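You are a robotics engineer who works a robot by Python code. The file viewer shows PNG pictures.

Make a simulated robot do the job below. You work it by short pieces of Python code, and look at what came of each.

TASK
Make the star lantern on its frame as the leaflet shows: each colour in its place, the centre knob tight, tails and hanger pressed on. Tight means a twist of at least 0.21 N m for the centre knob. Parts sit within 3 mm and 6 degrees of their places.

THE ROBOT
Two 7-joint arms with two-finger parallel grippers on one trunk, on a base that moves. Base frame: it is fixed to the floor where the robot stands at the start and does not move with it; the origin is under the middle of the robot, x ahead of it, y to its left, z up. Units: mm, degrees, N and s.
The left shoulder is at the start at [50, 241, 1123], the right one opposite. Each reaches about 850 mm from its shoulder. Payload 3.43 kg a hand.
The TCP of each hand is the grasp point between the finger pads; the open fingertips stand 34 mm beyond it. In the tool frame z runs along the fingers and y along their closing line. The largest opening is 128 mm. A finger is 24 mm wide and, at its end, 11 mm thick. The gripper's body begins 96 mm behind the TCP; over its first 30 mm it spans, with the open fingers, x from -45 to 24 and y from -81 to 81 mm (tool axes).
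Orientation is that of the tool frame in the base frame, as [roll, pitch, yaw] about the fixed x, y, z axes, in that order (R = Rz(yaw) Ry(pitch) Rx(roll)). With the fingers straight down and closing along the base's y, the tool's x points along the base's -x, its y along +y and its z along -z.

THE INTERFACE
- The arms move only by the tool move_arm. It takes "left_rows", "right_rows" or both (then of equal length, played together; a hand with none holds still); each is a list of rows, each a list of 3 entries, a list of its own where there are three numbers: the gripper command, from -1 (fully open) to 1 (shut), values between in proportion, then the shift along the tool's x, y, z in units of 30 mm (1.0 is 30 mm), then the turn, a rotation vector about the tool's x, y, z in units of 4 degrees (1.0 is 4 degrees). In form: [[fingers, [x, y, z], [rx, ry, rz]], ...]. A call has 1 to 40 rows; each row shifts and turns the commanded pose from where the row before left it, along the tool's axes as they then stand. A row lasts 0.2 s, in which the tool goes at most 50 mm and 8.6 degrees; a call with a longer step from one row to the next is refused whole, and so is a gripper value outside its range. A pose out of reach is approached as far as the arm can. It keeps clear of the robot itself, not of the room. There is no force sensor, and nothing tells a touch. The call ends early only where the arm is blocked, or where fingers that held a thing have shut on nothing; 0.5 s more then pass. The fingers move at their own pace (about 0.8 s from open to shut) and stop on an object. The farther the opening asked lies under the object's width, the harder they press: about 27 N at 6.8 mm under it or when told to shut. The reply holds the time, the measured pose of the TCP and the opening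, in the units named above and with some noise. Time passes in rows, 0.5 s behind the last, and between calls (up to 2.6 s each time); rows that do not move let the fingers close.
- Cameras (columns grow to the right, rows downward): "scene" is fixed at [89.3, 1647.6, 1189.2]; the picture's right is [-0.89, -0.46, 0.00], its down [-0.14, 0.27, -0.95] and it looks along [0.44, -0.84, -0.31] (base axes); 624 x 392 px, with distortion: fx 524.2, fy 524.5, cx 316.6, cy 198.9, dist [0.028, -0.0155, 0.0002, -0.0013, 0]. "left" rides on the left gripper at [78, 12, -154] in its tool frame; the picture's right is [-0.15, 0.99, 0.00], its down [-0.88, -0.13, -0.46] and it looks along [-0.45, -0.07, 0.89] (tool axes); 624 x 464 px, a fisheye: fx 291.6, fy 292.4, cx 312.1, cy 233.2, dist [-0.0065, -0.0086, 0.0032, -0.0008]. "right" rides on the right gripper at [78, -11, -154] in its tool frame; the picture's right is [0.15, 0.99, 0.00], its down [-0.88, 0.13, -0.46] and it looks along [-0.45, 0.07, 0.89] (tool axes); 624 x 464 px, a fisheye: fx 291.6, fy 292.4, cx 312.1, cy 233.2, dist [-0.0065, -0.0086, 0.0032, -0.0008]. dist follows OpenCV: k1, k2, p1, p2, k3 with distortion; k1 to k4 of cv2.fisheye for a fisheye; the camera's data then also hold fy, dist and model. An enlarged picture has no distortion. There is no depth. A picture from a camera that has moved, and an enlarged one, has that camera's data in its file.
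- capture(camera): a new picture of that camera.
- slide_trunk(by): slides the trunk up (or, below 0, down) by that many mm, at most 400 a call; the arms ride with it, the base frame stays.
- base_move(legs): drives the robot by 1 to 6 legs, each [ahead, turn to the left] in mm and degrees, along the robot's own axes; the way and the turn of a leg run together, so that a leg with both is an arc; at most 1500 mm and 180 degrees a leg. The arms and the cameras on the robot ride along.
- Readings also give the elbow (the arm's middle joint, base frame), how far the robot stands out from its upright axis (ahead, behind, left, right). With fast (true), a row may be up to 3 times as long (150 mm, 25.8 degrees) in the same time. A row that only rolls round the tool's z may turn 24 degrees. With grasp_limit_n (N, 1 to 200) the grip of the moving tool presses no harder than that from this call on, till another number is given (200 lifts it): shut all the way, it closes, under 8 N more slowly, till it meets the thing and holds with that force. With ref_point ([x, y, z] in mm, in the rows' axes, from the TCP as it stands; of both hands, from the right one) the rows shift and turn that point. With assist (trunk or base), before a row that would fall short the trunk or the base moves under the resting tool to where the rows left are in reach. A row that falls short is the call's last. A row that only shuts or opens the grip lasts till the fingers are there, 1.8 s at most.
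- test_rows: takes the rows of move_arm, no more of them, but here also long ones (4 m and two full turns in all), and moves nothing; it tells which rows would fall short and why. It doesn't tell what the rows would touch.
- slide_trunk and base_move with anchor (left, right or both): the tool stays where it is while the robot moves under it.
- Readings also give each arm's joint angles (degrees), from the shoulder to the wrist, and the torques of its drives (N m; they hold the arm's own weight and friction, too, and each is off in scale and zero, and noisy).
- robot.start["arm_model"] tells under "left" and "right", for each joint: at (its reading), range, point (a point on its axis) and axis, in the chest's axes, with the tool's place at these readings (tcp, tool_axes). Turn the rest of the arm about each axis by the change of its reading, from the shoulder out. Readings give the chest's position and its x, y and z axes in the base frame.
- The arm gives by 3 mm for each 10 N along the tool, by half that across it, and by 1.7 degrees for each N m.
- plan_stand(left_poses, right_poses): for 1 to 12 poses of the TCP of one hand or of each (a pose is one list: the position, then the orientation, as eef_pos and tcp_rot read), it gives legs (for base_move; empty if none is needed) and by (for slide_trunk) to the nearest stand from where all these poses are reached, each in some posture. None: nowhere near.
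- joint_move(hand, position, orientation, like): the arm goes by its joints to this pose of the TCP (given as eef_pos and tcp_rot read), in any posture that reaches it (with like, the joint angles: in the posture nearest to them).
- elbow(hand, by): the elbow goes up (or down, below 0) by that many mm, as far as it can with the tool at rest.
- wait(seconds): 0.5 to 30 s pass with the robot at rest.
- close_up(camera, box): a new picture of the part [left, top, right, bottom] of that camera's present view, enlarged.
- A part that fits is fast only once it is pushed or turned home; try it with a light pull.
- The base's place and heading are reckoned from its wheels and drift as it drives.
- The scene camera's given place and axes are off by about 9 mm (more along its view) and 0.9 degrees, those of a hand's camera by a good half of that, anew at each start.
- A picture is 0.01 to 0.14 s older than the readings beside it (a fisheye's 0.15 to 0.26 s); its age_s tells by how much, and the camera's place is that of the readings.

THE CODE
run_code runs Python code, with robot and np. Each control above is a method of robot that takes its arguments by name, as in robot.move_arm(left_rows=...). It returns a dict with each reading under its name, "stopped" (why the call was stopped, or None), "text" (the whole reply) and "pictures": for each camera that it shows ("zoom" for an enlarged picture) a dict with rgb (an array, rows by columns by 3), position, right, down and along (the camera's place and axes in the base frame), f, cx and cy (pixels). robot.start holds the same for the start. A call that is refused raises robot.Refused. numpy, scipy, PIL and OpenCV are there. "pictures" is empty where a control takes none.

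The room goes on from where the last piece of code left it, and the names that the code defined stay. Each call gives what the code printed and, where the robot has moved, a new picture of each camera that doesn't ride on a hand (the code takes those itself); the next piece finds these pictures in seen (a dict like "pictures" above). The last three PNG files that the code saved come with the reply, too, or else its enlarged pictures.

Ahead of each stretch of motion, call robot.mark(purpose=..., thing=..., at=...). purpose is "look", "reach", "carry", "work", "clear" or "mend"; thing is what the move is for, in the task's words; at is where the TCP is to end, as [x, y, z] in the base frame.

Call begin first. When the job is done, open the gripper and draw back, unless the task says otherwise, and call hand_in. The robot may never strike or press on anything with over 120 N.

Request:
begin()

```text
The code runs in /workdir/runs/start0.
time: 0.0
left_eef_pos: [274.2, 426.3, 1089.0]
left_tcp_rot: [-180.0, 0.0, -180.0]
left_finger_gap: 128.1
left_joint angles: [31.0, 113.7, -3.9, 116.8, 122.2, -104.7, 23.7]
left_joint torques: [3.19, 8.93, 5.06, -3.0, 0.07, -0.07, -0.02]
left_elbow: [1.8, 526.7, 1237.2]
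right_eef_pos: [301.3, 51.4, 1067.7]
right_tcp_rot: [-179.9, 0.0, 180.0]
right_finger_gap: 128.1
right_joint angles: [100.7, -0.2, -65.9, 99.4, -74.5, 111.4, -75.2]
right_joint torques: [11.96, 1.12, 6.14, -1.61, 0.06, 0.08, 0.09]
right_elbow: [351.7, -221.6, 1190.8]
trunk travel left (down, up): [-294.0, 107.0]
robot x, y, heading: [1.2, -2.4, 0.1]
stands out: [413.0, 280.0, 596.0, 299.0]
chest position: [-0.2, 0.6, 1123.0]
chest axes: [[1.0, 0.0, 0.0], [0.0, 1.0, 0.0], [0.0, 0.0, 1.0]]
at 0 s; pictures: scene
```

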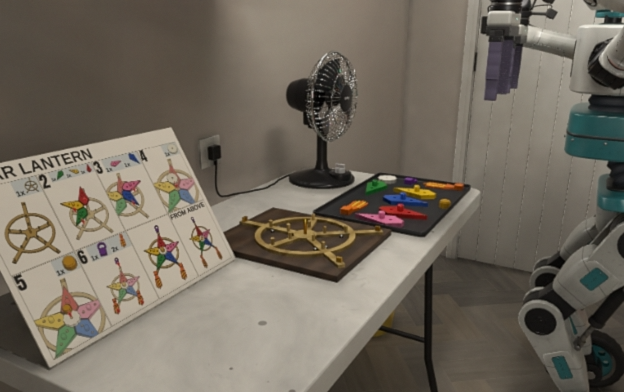

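```python
print(robot.start.keys())
print(robot.start['arm_model'])
from PIL import Image
def save(p,name): Image.fromarray(p['rgb']).save(name)
r=robot.close_up(camera='scene',box=[0,120,240,370]); print(r['text']); save(r['pictures']['zoom'],'a.png')
r=robot.close_up(camera='scene',box=[300,160,480,250]); save(r['pictures']['zoom'],'b.png')
r=robot.close_up(camera='scene',box=[215,190,400,290]); save(r['pictures']['zoom'],'c.png')
print({k:(v if k!='rgb' else v.shape) for k,v in r['pictures']['zoom'].items()})
```

```text
dict_keys(['stopped', 'text', 'time', 'left_eef_pos', 'left_tcp_rot', 'left_finger_gap', 'left_joint angles', 'left_joint torques', 'left_elbow', 'right_eef_pos', 'right_tcp_rot', 'right_finger_gap', 'right_joint angles', 'right_joint torques', 'right_elbow', 'trunk travel left (down, up)', 'robot x, y, heading', 'stands out', 'chest position', 'chest axes', 'pictures', 'arm_model'])
{'left': {'at': [30.97, 113.7, -3.93, 116.84, 122.19, -104.73, 23.71], 'range': [[-66.0, 170.0], [-23.0, 147.0], [-147.0, 147.0], [2.0, 144.0], [-164.0, 164.0], [-115.0, 115.0], [-172.0, 172.0]], 'point': [[50.0, 176.8, 0.0], [50.0, 241.2, 0.0], [30.8, 326.3, 32.1], [3.6, 525.6, 116.0], [93.0, 504.8, 150.8], [273.6, 425.5, 202.7], [273.6, 425.5, 147.7]], 'axis': [[0.0, -1.0, 0.0], [0.8574, 0.0, 0.5146], [0.2069, -0.9156, -0.3447], [0.4113, 0.401, -0.8185], [-0.8855, 0.3888, -0.2545], [-0.4021, -0.9156, 0.0002], [-0.0001, 0.0002, 1.0]], 'slides': [False, False, False, False, False, False, False], 'tcp': [273.6, 425.4, -33.3], 'tool_axes': [[-1.0, 0.0001, -0.0001], [0.0001, 1.0, -0.0002], [0.0001, -0.0002, -1.0]]}, 'right': {'at': [100.75, -0.18, -65.93, 99.4, -74.46, 111.36, -75.16], 'range': [[-66.0, 170.0], [-23.0, 147.0], [-147.0, 147.0], [2.0, 144.0], [-164.0, 164.0],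 [-115.0, 115.0], [-172.0, 172.0]], 'point': [[50.0, -176.7, 0.0], [50.0, -241.1, 0.0], [141.4, -240.9, 17.3], [353.0, -221.9, 65.8], [349.2, -132.4, 105.8], [300.6, 51.2, 180.1], [300.6, 51.2, 125.1]], 'axis': [[0.0, -1.0, 0.0], [0.1865, 0.0, -0.9825], [0.9824, 0.0032, 0.1865], [-0.169, -0.4078, 0.8973], [-0.2383, 0.9003, 0.3643], [-0.9667, -0.256, 0.0001], [-0.0001, 0.0, -1.0]], 'slides': [False, False, False, False, False, False, False], 'tcp': [300.6, 51.2, -55.9], 'tool_axes': [[-1.0, 0.0001, 0.0001], [0.0001, 1.0, 0.0], [-0.0001, 0.0, -1.0]]}}
1.56 times; it has an f, cx and cy of its own
{'position': array([  89.3, 1647.6, 1189.2]), 'right': array([-0.8855, -0.4646,  0.    ]), 'down': array([-0.1435,  0.2735, -0.9511]), 'along': array([ 0.4418, -0.8422, -0.3089]), 'f': 1770.4, 'cx': 342.4, 'cy': 55.5, 'age_s': 0.049, 'rgb': (388, 624, 3)}
at 0 s; pictures: a.png, b.png, c.png
```

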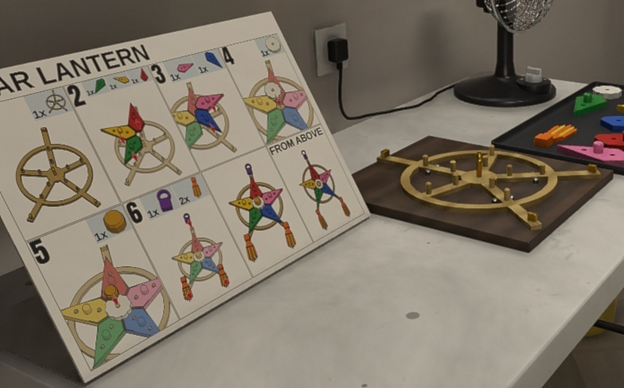

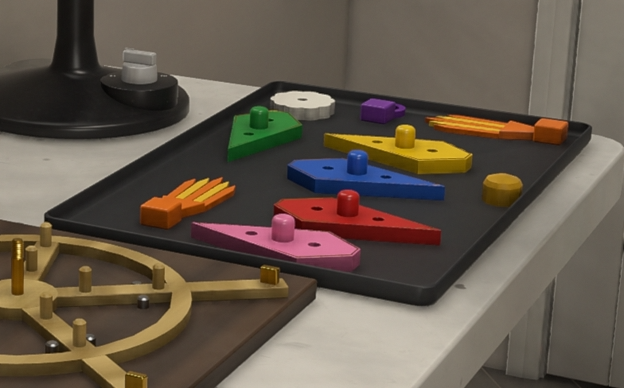

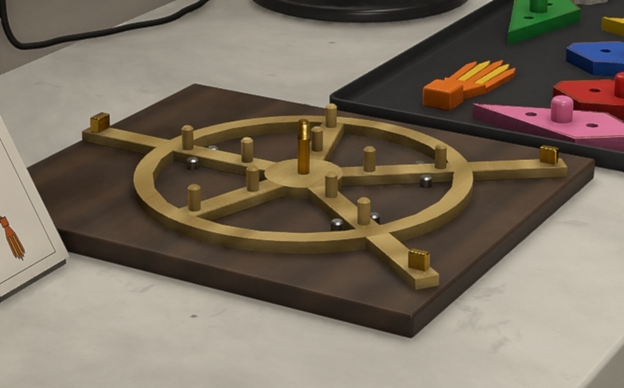

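```python
def zoom(cam,box,name=None,up=1):
    r=robot.close_up(camera=cam,box=box); p=r['pictures']['zoom']
    if name:
        im=Image.fromarray(p['rgb'])
        if up!=1: im=im.resize((int(im.width*up),int(im.height*up)),Image.BICUBIC)
        im.save(name)
    return p
zoom('scene',[0,155,120,270],'a.png',1.8)
zoom('scene',[90,135,210,235],'b.png',1.8)
zoom('scene',[130,200,240,300],'c.png',1.8)
```

```text
at 0 s; pictures: a.png, b.png, c.png
```

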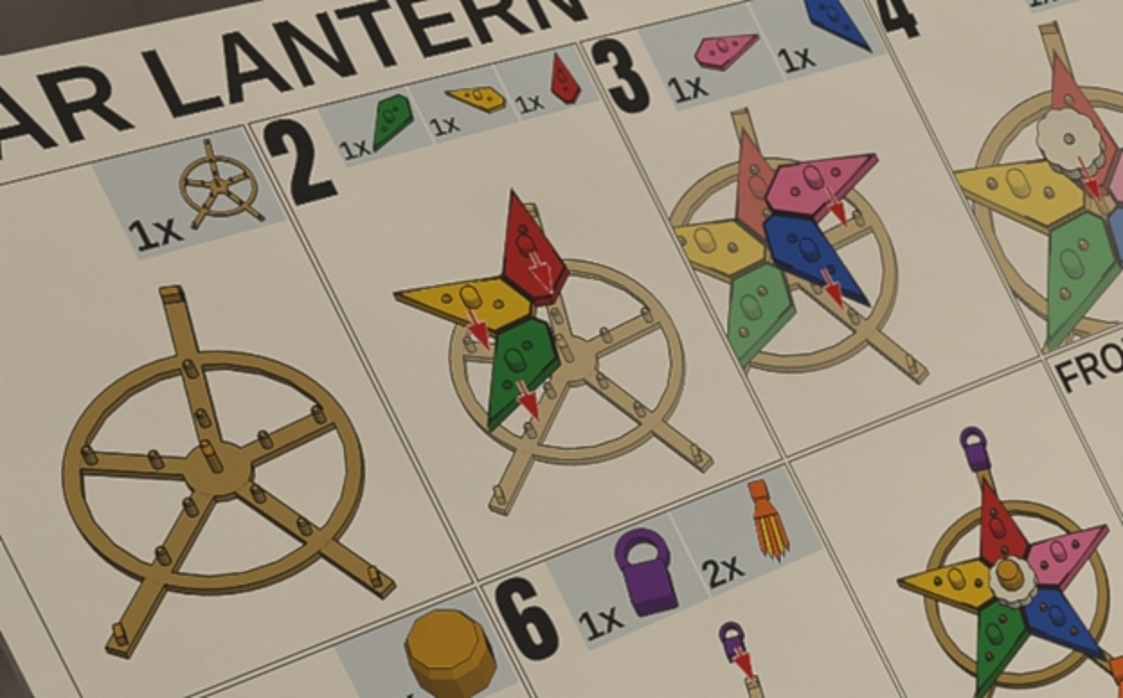

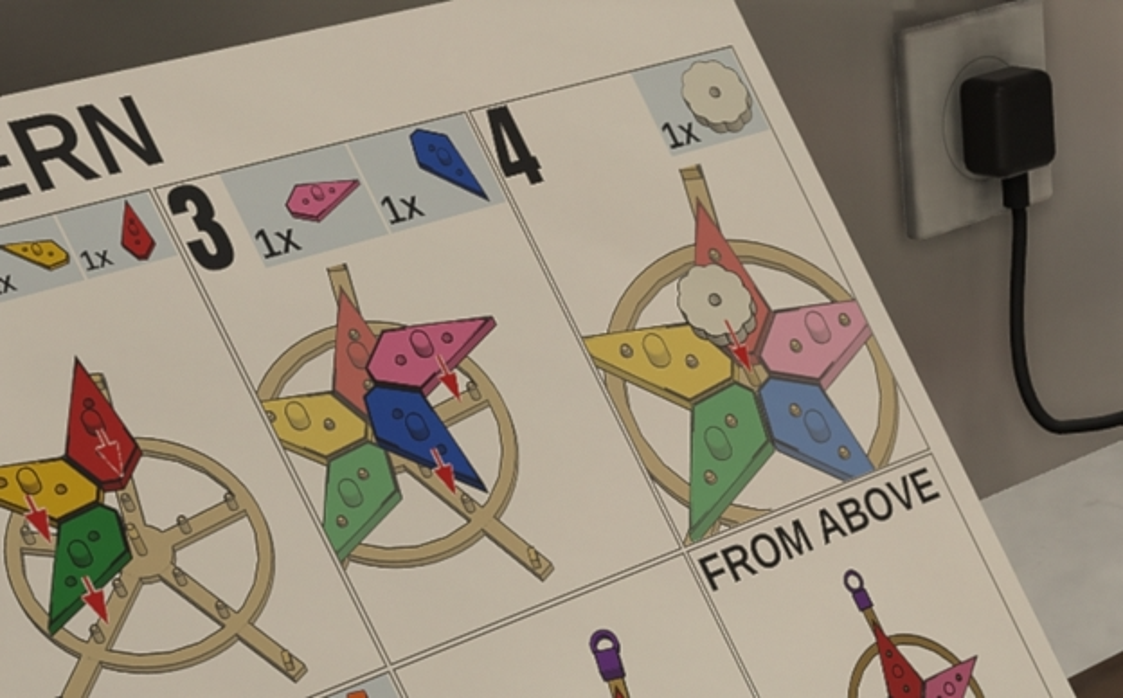

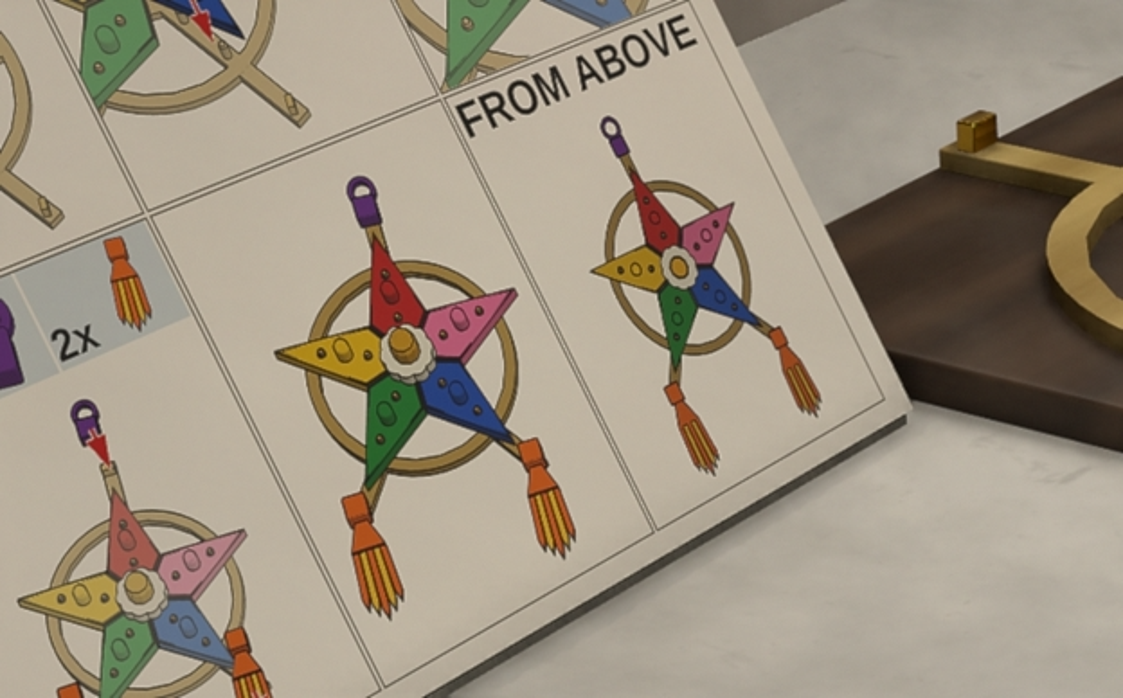

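```python
zoom('scene',[10,230,160,365],'a.png',1.8)
for c in ['left','right']:
    r=robot.capture(camera=c); save(r['pictures'][c],c+'.png'); print({k:(v if k!='rgb' else v.shape) for k,v in r['pictures'][c].items()})
```

```text
{'position': array([ 196.4,  437.6, 1243.5]), 'right': array([ 1.456e-01,  9.893e-01, -2.000e-04]), 'down': array([ 0.8806, -0.1294,  0.4558]), 'along': array([ 0.451 , -0.0665, -0.8901]), 'f': 291.6, 'cx': 312.1, 'cy': 233.2, 'fy': 292.4, 'dist': array([-0.0065, -0.0086,  0.0032, -0.0008]), 'model': 'fisheye', 'age_s': 0.153, 'rgb': (464, 624, 3)}
{'position': array([ 221.5,   39.3, 1220.9]), 'right': array([-0.1462,  0.9892, -0.0015]), 'down': array([0.8811, 0.1309, 0.4544]), 'along': array([ 0.4498,  0.0651, -0.8908]), 'f': 291.6, 'cx': 312.1, 'cy': 233.2, 'fy': 292.4, 'dist': array([-0.0065, -0.0086,  0.0032, -0.0008]), 'model': 'fisheye', 'age_s': 0.197, 'rgb': (464, 624, 3)}
at 0 s; pictures: a.png, left.png, right.png
```

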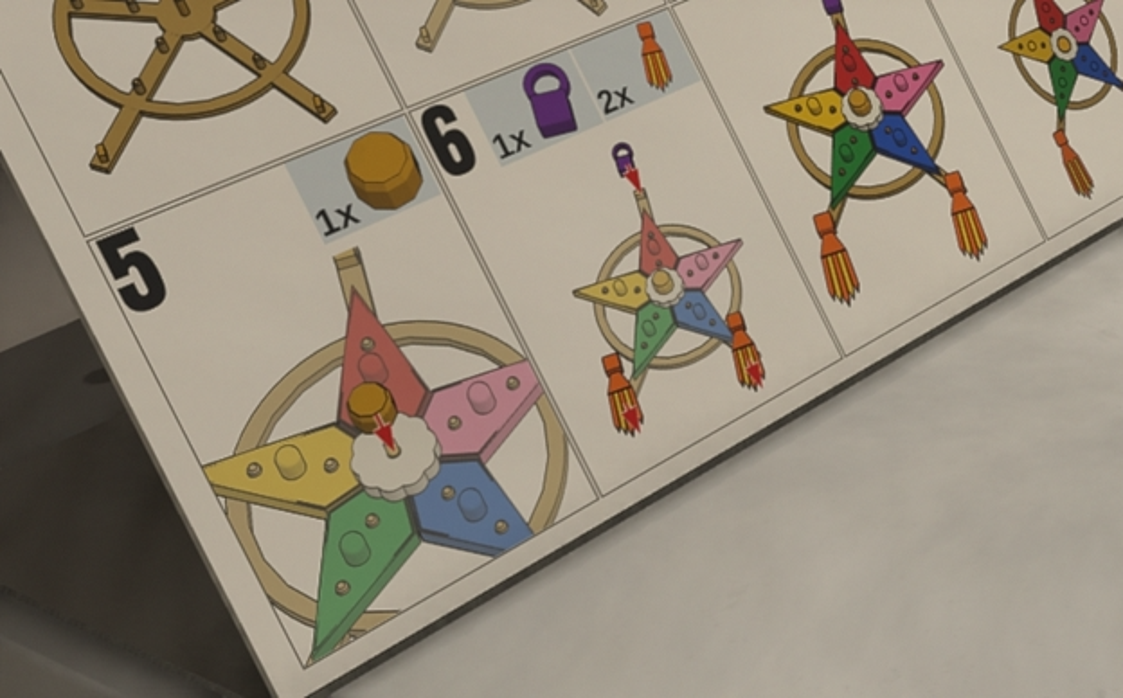

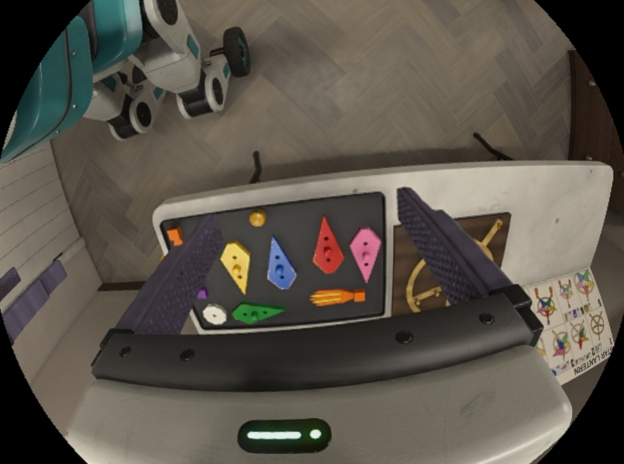

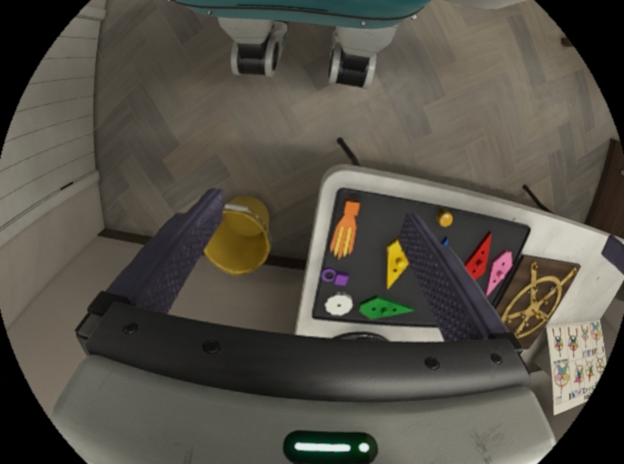

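```python
import cv2
from scipy.spatial.transform import Rotation as Rot
from scipy.optimize import least_squares
def camR(p): 
    M=np.array([p['right'],p['down'],p['along']],float).T
    u,s,vt=np.linalg.svd(M); return u@vt
def K(p): return np.array([[p['f'],0,p['cx']],[0,p.get('fy',p['f']),p['cy']],[0,0,1.]])
def proj(p,X):
    X=np.asarray(X,float); sh=X.shape[:-1]
    Y=(X.reshape(-1,3)-p['position'])@camR(p)
    if p.get('model')=='fisheye':
        r=np.hypot(Y[:,0],Y[:,1])+1e-12; th=np.arctan2(r,Y[:,2]); k=p['dist']
        td=th*(1+k[0]*th**2+k[1]*th**4+k[2]*th**6+k[3]*th**8); xy=Y[:,:2]*(td/r)[:,None]
    else:
        xy=Y[:,:2]/Y[:,2:]
        if 'dist' in p:
            k1,k2,p1,p2,k3=p['dist']; x,y=xy.T; r2=x*x+y*y; g=1+k1*r2+k2*r2**2+k3*r2**3
            xy=np.c_[x*g+2*p1*x*y+p2*(r2+2*x*x), y*g+p1*(r2+2*y*y)+2*p2*x*y]
    return (xy*[p['f'],p.get('fy',p['f'])]+[p['cx'],p['cy']]).reshape(sh+(2,))
def ray(p,uv):
    uv=np.array(uv,float).reshape(-1,1,2)
    if p.get('model')=='fisheye': xy=cv2.fisheye.undistortPoints(uv,K(p),np.array(p['dist'],float))
    elif 'dist' in p: xy=cv2.undistortPoints(uv,K(p),np.array(p['dist'],float))
    else: xy=(uv-[p['cx'],p['cy']])/p['f']
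    d=np.c_[xy.reshape(-1,2),np.ones(len(uv))]@camR(p).T
    d/=np.linalg.norm(d,axis=1)[:,None]
    return d if len(d)>1 else d[0]
def onz(p,uv,z):
    d=ray(p,uv); t=(z-p['position'][2])/d[...,2]
    return p['position']+d*np.asarray(t)[...,None]
def tri(obs):
    A=np.zeros((3,3));b=np.zeros(3)
    for p,uv in obs:
        d=ray(p,uv);M=np.eye(3)-np.outer(d,d);A+=M;b+=M@p['position']
    X=np.linalg.solve(A,b)
    return X,[round(float(np.linalg.norm(np.cross(X-p['position'],ray(p,uv)))),2) for p,uv in obs]
np.set_printoptions(precision=2,suppress=True,linewidth=160)
L0=zoom('left',[200,180,400,335],'a.png',1.8)
R0=zoom('right',[310,180,530,335],'b.png',1.8)
R0f=zoom('right',[490,245,590,350],'c.png',1.8)
print(L0['rgb'].shape,R0['rgb'].shape,R0f['rgb'].shape)
print({k:v for k,v in L0.items() if k!='rgb'})
```

```text
(624, 624, 3) (624, 624, 3) (624, 624, 3)
{'position': array([ 196.4,  437.6, 1243.5]), 'right': array([ 0.15,  0.99, -0.  ]), 'down': array([ 0.88, -0.13,  0.46]), 'along': array([ 0.45, -0.07, -0.89]), 'f': 832.4, 'cx': 353.1, 'cy': 232.6, 'age_s': 0.153}
at 0 s; pictures: a.png, b.png, c.png
```

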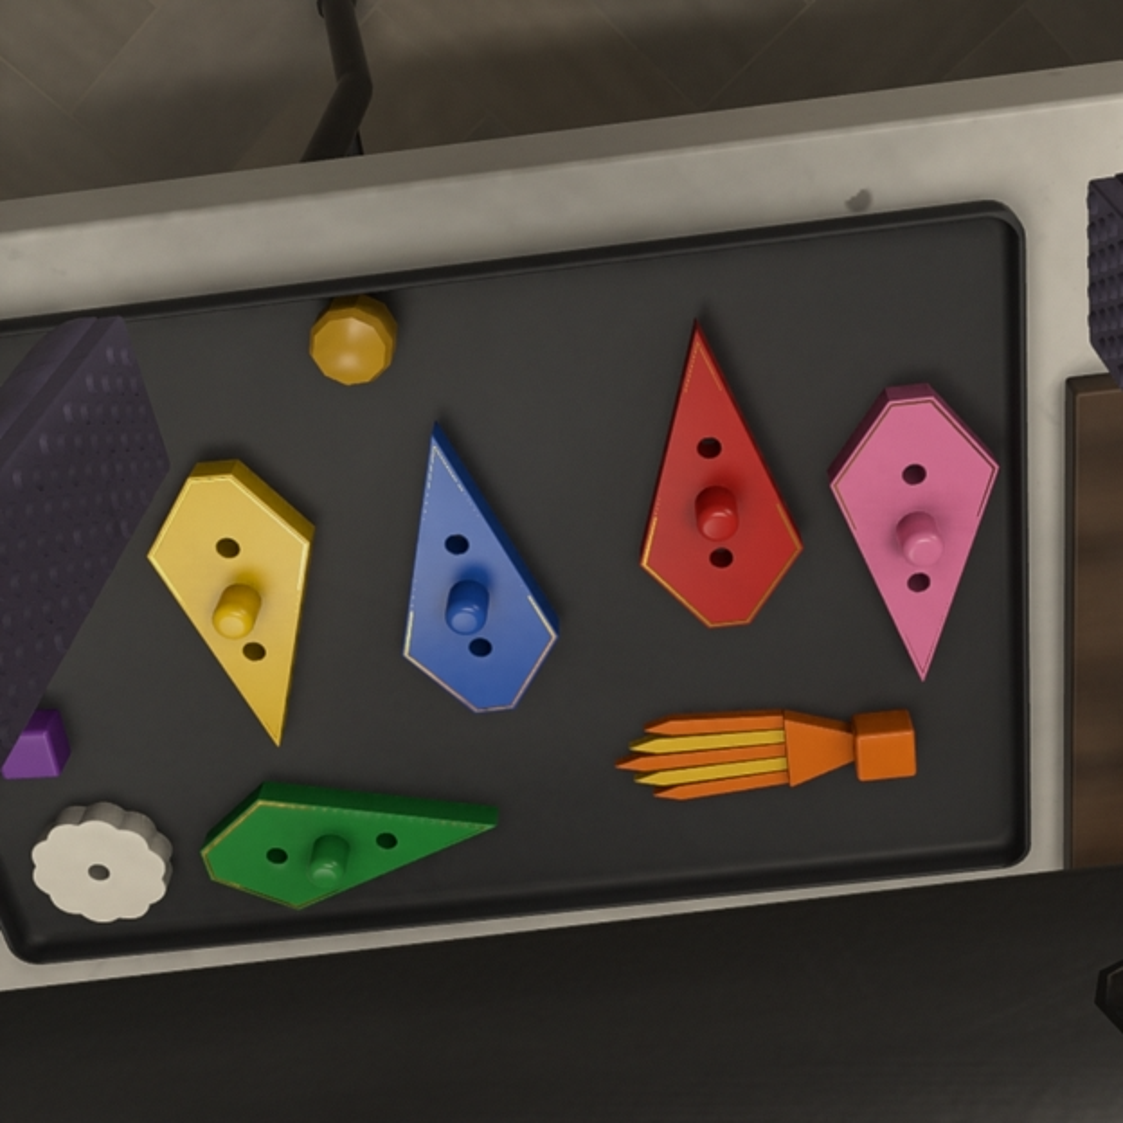

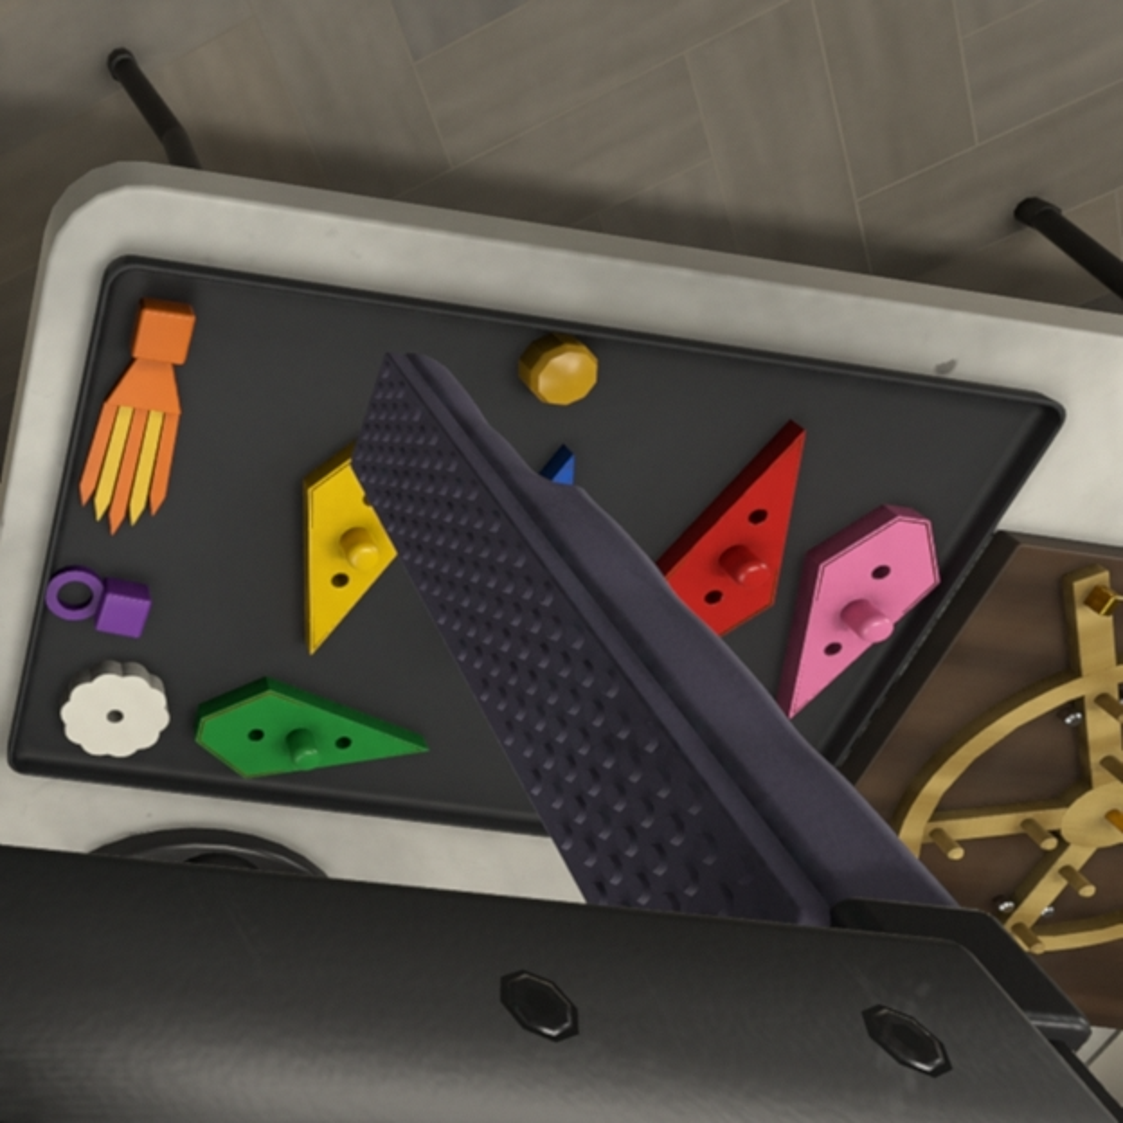

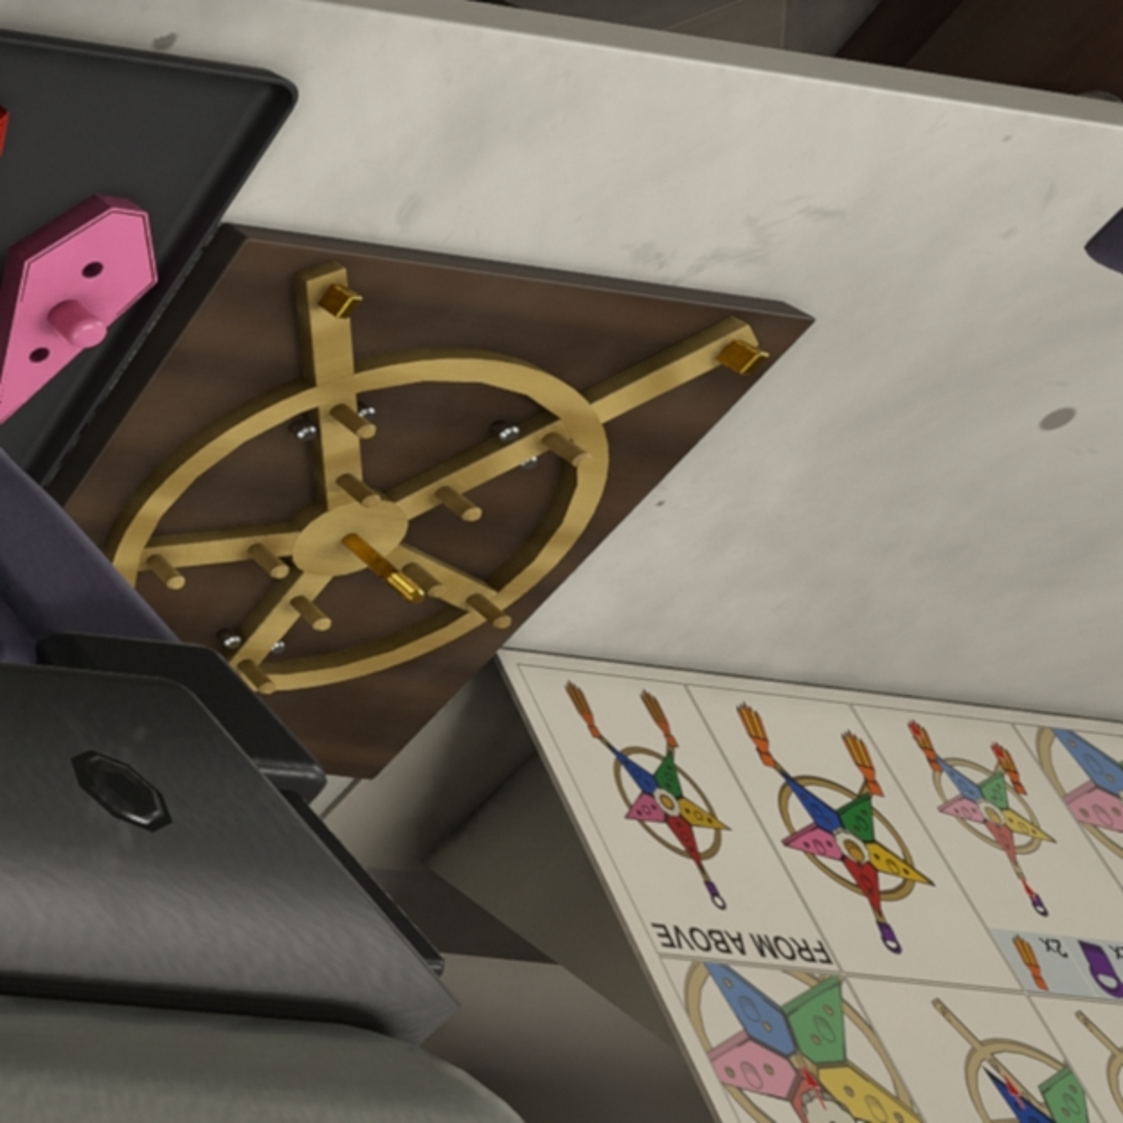

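```python
def U(u,v,s=1.8): return ((u+.5)/s-.5,(v+.5)/s-.5)
pairs={'rosette':((98.5,872),(115,716)),'g_in':((277,856),(256,735)),'g_out':((386,840.5),(343.5,742.5)),'y_out':((254,651),(340,580)),'y_tip':((278,746),(310,655)),
'r_out':((708,447),(757.5,516)),'r_in':((721,557),(713,597)),'p_in':((913.5,474),(881,572)),'p_out':((918,582),(833,649)),'p_tip':((923,682),(789,719)),'stain':((858,199),(945,367)),'r_tip':((697,321),(805,428))}
for k,(a,b) in pairs.items(): print(k,*tri([(L0,U(*a)),(R0,U(*b))]))
S1=zoom('scene',[230,200,334,270],'a.png',1.8)
S2=zoom('scene',[290,205,394,275],'b.png',1.8)
S3=zoom('scene',[360,168,464,238],'c.png',1.8)
```

```text
rosette [607.28 150.82 772.74] [3.95, 3.95]
g_in [609.57 226.31 772.38] [4.15, 4.15]
g_out [607.54 272.82 772.72] [4.18, 4.18]
y_out [509.06 242.94 770.94] [3.82, 3.82]
y_tip [555.02 240.6  771.24] [3.78, 3.78]
r_out [445.37 425.99 771.69] [4.32, 4.32]
r_in [491.84 425.08 771.89] [4.21, 4.21]
p_in [465.77 497.37 773.31] [4.57, 4.57]
p_out [511.89 496.12 773.82] [4.39, 4.39]
p_tip [557.61 495.19 774.06] [4.58, 4.58]
stain [366.34 487.61 756.21] [4.52, 4.52]
r_tip [398.69 428.29 768.88] [3.39, 3.39]
at 0 s; pictures: a.png, b.png, c.png
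```

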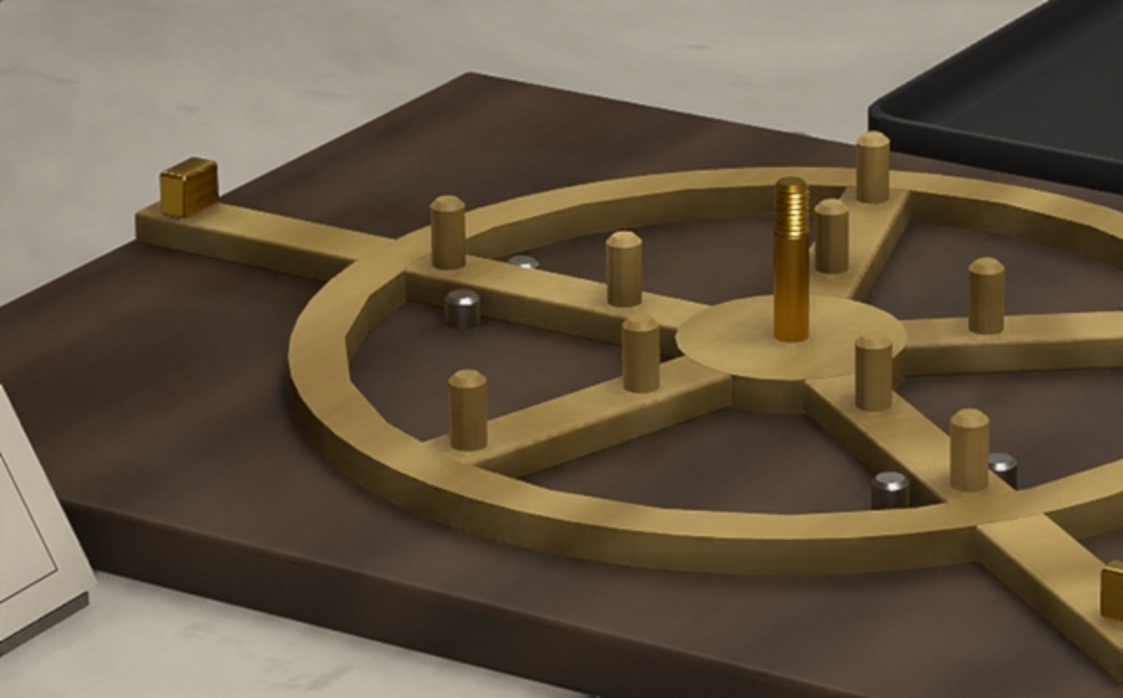

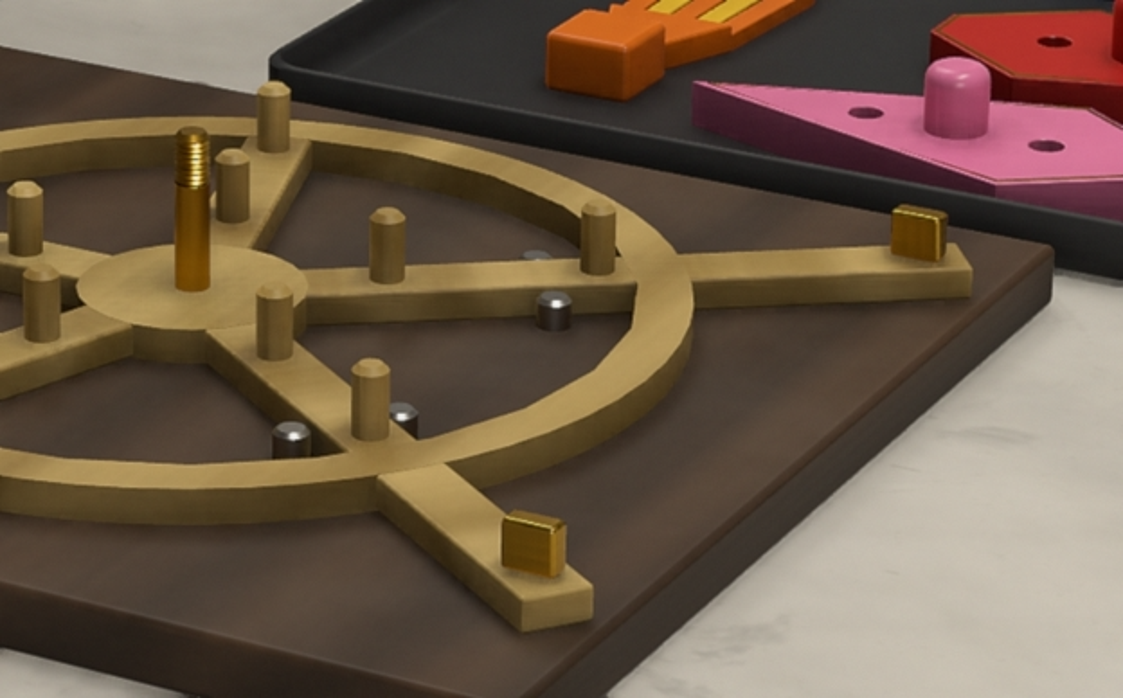

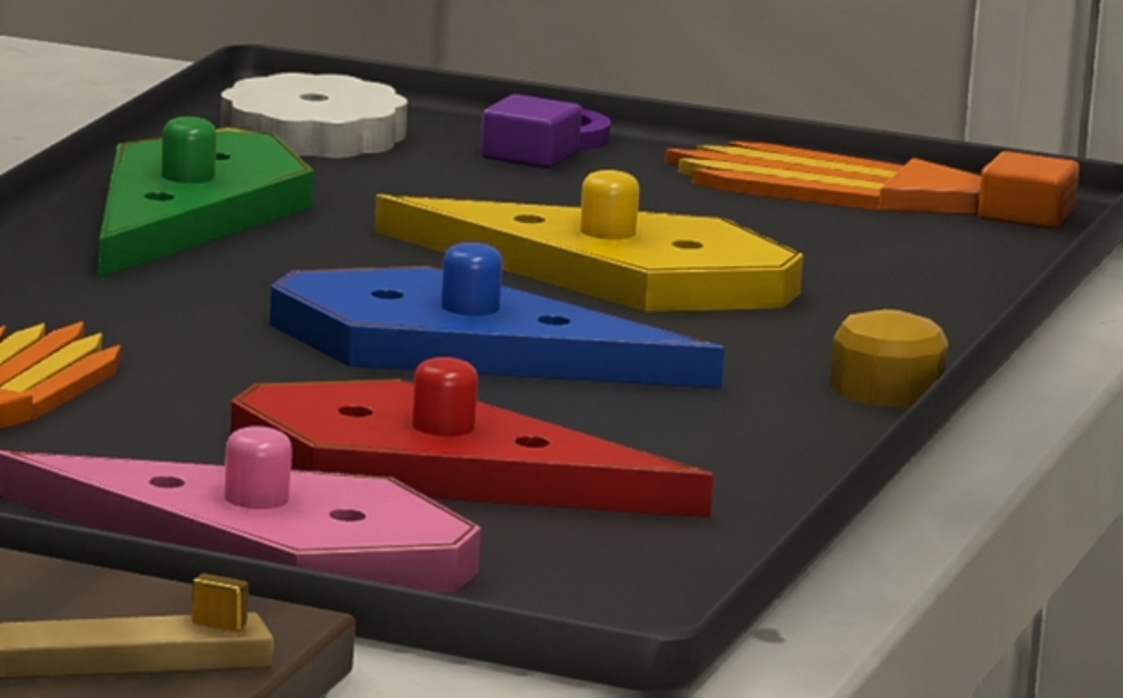

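```python
r=robot.capture(camera='left'); print(r.keys()); print(r['text'])
for i in range(6):
    r=robot.capture(camera='left'); p=r['pictures']['left']; print(p['position'],p['along']*1000,p['right']*1000, r.get('left_eef_pos'), r.get('time'))
LF1=zoom('left',[90,195,240,345],'a.png',1.8)
LF2=zoom('left',[385,175,535,325],'b.png',1.8)
```

```text
dict_keys(['stopped', 'text', 'taken', 'pictures'])
taken
[ 196.4  437.6 1243.5] [ 451.   -66.5 -890.1] [145.6 989.3  -0.2] None None
[ 196.4  437.6 1243.5] [ 451.   -66.5 -890.1] [145.6 989.3  -0.2] None None
[ 196.4  437.6 1243.5] [ 451.   -66.5 -890.1] [145.6 989.3  -0.2] None None
[ 196.4  437.6 1243.5] [ 451.   -66.5 -890.1] [145.6 989.3  -0.2] None None
[ 196.4  437.6 1243.5] [ 451.   -66.5 -890.1] [145.6 989.3  -0.2] None None
[ 196.4  437.6 1243.5] [ 451.   -66.5 -890.1] [145.6 989.3  -0.2] None None
at 0 s; pictures: a.png, b.png
```

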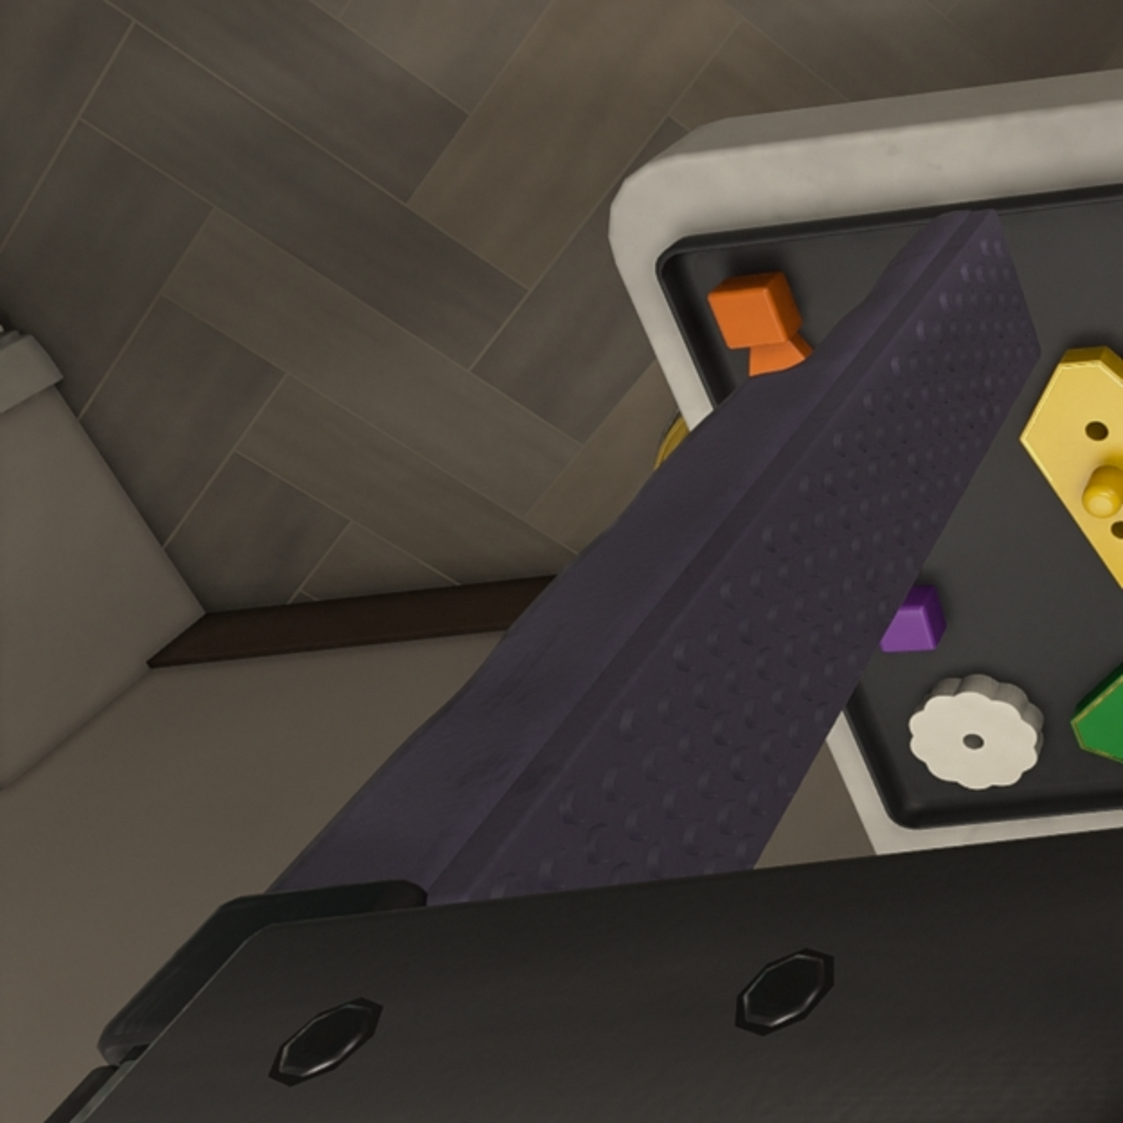

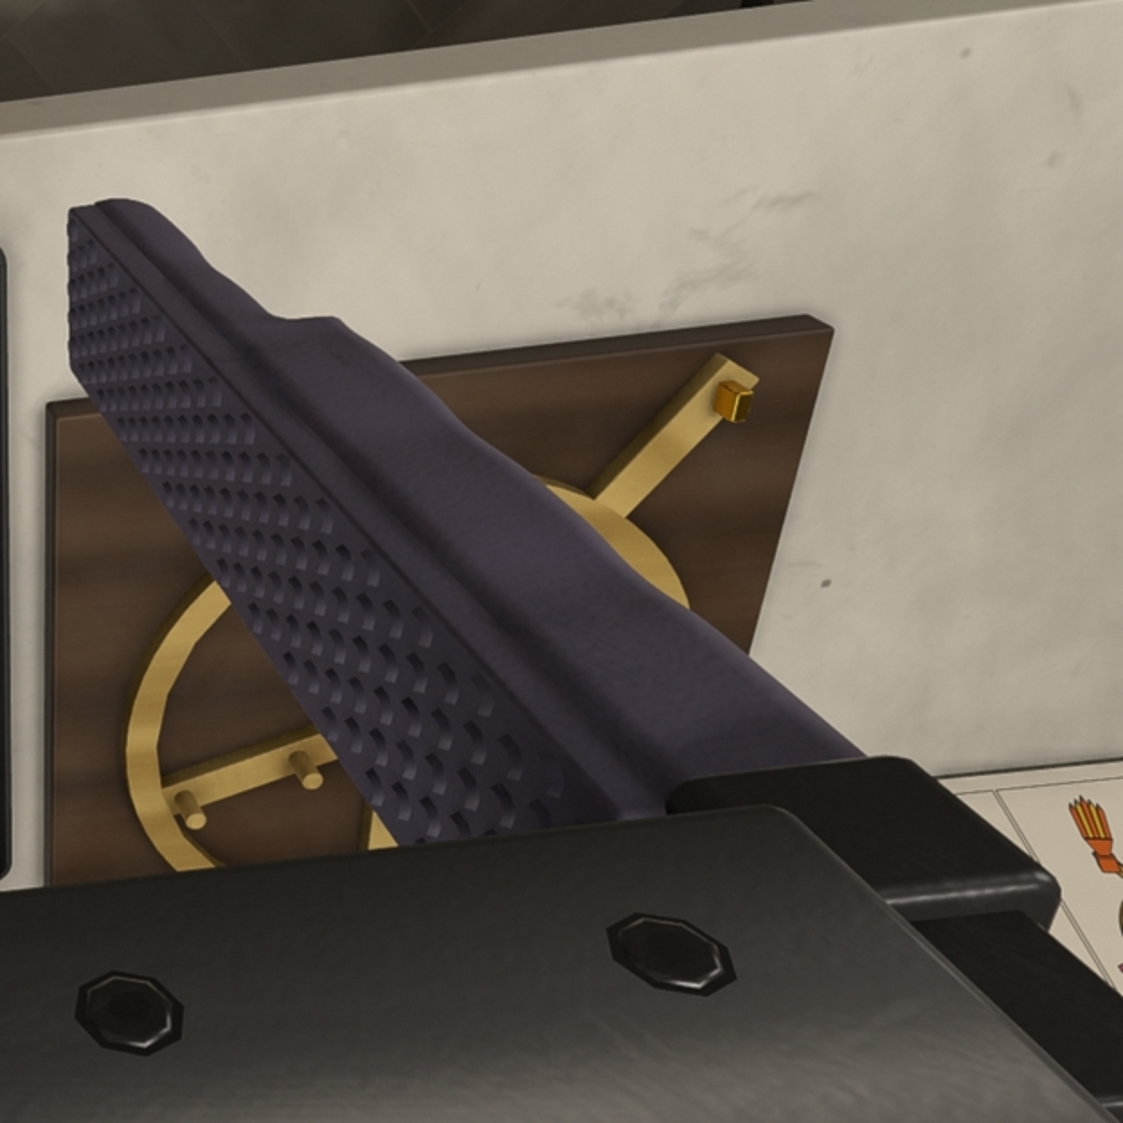

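```python
obs=[]  # (cam, pic, name, uv)
def add(cam,p,d,s=1.8):
    for k,uv in d.items(): obs.append((cam,p,k,np.array(U(*uv,s))))
add('left',L0,{k:v[0] for k,v in pairs.items() if k!='r_tip'}); add('right',R0,{k:v[1] for k,v in pairs.items()})
add('left',L0,{'y_in':(227.5,547),'b_out':(456,544),'b_in':(480,647)})
add('scene',S3,{'rosette':(313.5,97),'g_out':(159,196),'y_out':(529,219),'y_in':(688,244),'y_tip':(376,195),'b_in':(387,294),'b_out':(554,320),'r_in':(355,411),'r_out':(532,441.5),'r_tip':(712,474),'p_out':(166,482),'p_in':(347,515),'stain':(768,635)})
add('scene',S1,{'Pk_o':(873,134),'Pk_i':(831.5,202),'R_o':(447.5,198),'R_i':(624,234),'Y_o':(467,373),'Y_i':(641,319),'G_i':(873.5,337),'G_o':(969.5,412),'B_i':(987,261),'bolt':(792,181),'boltb':(792,336)})
add('scene',S2,{'B_o':(598,204),'tabB':(920,207),'tabG':(535,514),'bc1':(1053,246)})
add('right',R0f,{'Pk_o':(177,580),'Pk_i':(280,569),'R_i':(322,621),'R_o':(267,687),'Y_o':(503,621),'G_i':(472,512),'G_o':(579,458),'B_i':(372,498),'B_o':(367,429),'bolt':(417,595),'boltb':(350,542),'tabB':(349,306),'tabG':(753,363),'bc1':(246,237),'bc2':(813,320),'dot':(660,503)})
add('left',LF2,{'Pk_o':(196,819),'Pk_i':(312,779),'tabG':(742,406),'bc1':(54,418),'bc2':(833,329),'dot':(826,583)})
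def corr(p,e):
    q=dict(p); R=camR(p); q['position']=p['position']+R@e[:3]; R2=R@Rot.from_rotvec(np.radians(e[3:])).as_matrix()
    q['right'],q['down'],q['along']=R2.T; return q
names=[n for n in dict.fromkeys(o[2] for o in obs) if len({o[0] for o in obs if o[2]==n})>1]
X0={n:tri([(o[1],o[3]) for o in obs if o[2]==n])[0] for n in names}
cams=['scene','left','right']
flat1=['g_in','g_out','y_in','y_out','b_in','b_out','r_in','r_out','p_in','p_out']
flat2=[n for n in names if n[-2:] in('_o','_i')]
def res(x):
    E={c:x[6*i:6*i+6] for i,c in enumerate(cams)}; X=dict(zip(names,x[18:].reshape(-1,3))); r=[]
    for c,p,n,uv in obs:
        if n in X: r+=list((proj(corr(p,E[c]),X[n])-uv)/0.7)
    r+=list(E['scene']/[6,6,9,.6,.6,.6])+list(E['left']/[3,3,4,.3,.3,.3])+list(E['right']/[3,3,4,.3,.3,.3])
    for fl in (flat1,flat2):
        z=np.array([X[n][2] for n in fl]); r+=list((z-z.mean())/0.2)
    return np.array(r)
s=least_squares(res,np.r_[np.zeros(18),np.concatenate([X0[n] for n in names])],loss='soft_l1')
E={c:s.x[6*i:6*i+6] for i,c in enumerate(cams)}; X=dict(zip(names,s.x[18:].reshape(-1,3)))
print(E,np.sqrt(np.mean(s.fun**2)))
for n in names: print(n,X[n])
print('tabR',onz(corr(S1,E['scene']),U(189,165),X['tabG'][2]))
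```

```text
{'scene': array([10.39, -2.39, -4.  ,  0.23, -0.08, -0.42]), 'left': array([ 1.37, -0.12, -0.06,  0.29,  0.28,  0.19]), 'right': array([-1.06,  0.67,  2.08, -0.25, -0.4 ,  0.58])} 0.5901650325689246
rosette [619.47 147.4  758.64]
g_in [622.12 224.75 758.79]
g_out [620.46 272.4  758.78]
y_out [518.03 242.47 758.78]
y_tip [565.46 239.76 758.42]
r_out [454.78 430.23 758.8 ]
r_in [502.45 429.09 758.77]
p_in [477.01 504.07 758.8 ]
p_out [524.7  502.79 758.77]
p_tip [572.38 501.71 758.93]
stain [374.49 493.93 743.28]
r_tip [407.72 431.67 758.58]
y_in [470.18 245.06 758.83]
b_out [481.59 330.78 758.79]
b_in [529.3  330.62 758.8 ]
Pk_o [631.75 611.61 780.92]
Pk_i [618.05 657.07 780.89]
R_o [696.72 696.67 780.86]
R_i [648.98 697.77 780.88]
Y_o [635.07 785.33 780.95]
G_i [570.47 725.62 780.82]
G_o [533.16 753.26 780.85]
B_i [569.51 674.06 780.94]
bolt [605.05 699.35 801.84]
boltb [604.94 699.64 765.51]
B_o [530.67 647.28 780.88]
tabB [470.61 604.74 777.05]
tabG [474.19 798.31 777.01]
bc1 [453.15 563.83 757.25]
bc2 [458.78 838.75 758.84]
dot [580.07 871.56 745.06]
tabR [767.64 698.23 777.01]
at 0 s; pictures: none, as the robot has not moved
```

```python
SC=corr(robot.start['pictures']['scene'],E['scene'])
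print('fan base',onz(SC,(322,178),750))
print('leaflet bottom',onz(SC,(235,259),745),onz(SC,(50,367),745))
print('table',[onz(SC,uv,743) for uv in [(480,190),(305,390),(300,170),(215,200)]])
def ony(p,uv,y):
    d=ray(p,uv); return p['position']+d*(y-p['position'][1])/d[1]
b=onz(SC,(322,178),750)
for uv in [(357,95),(345,97),(335,52),(333,140),(305,105),(287,95)]: print(uv,[ony(SC,uv,b[1]+dy) for dy in(-120,0,120)])
print('leaf top',ony(SC,(171,128),onz(SC,(235,259),745)[1]))
zoom('scene',[250,40,400,200],'a.png',1.6)
zoom('scene',[440,0,624,392],'b.png',1.6)
poses=[[620,248,800,180,0,180],[620,147,790,180,0,180],[420,140,790,180,0,180],[768,698,810,180,0,180],[768,698,860,180,0,180],[474,798,810,180,0,180],[627,763,860,180,0,180]]
print(robot.plan_stand(left_poses=poses))
```

```text
fan base [809.1 222.5 750. ]
leaflet bottom [687.25 847.64 745.  ] [ 695.72 1262.32  745.  ]
table [array([346.92,  88.7 , 743.  ]), array([ 361.44, 1137.16,  743.  ]), array([932.47, 146.25, 743.  ]), array([974.99, 548.93, 743.  ])]
(357, 95) [array([ 749.39,  102.5 , 1000.55]), array([ 697.23,  222.5 , 1015.5 ]), array([ 645.07,  342.5 , 1030.44])]
(345, 97) [array([790.9 , 102.5 , 991.78]), array([ 735.51,  222.5 , 1007.41]), array([ 680.12,  342.5 , 1023.04])]
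(335, 52) [array([ 829.07,  102.5 , 1129.03]), array([ 770.71,  222.5 , 1133.98]), array([ 712.35,  342.5 , 1138.94])]
(333, 140) [array([831.1 , 102.5 , 848.61]), array([772.58, 222.5 , 875.37]), array([714.06, 342.5 , 902.13])]
(305, 105) [array([937.25, 102.5 , 956.39]), array([870.48, 222.5 , 974.77]), array([803.71, 342.5 , 993.15])]
(287, 95) [array([1006.87,  102.5 ,  985.1 ]), array([ 934.68,  222.5 , 1001.25]), array([ 862.5 ,  342.5 , 1017.39])]
leaf top [ 832.95  847.64 1002.64]
{'stopped': None, 'text': 'legs: [[0.0, 68.2], [403.9, 0.0], [0.0, -98.2]]\nby: 0.0', 'legs': [[0.0, 68.2], [403.9, 0.0], [0.0, -98.2]], 'by': 0.0, 'pictures': {}}
at 0 s; pictures: scene, a.png, b.png
```

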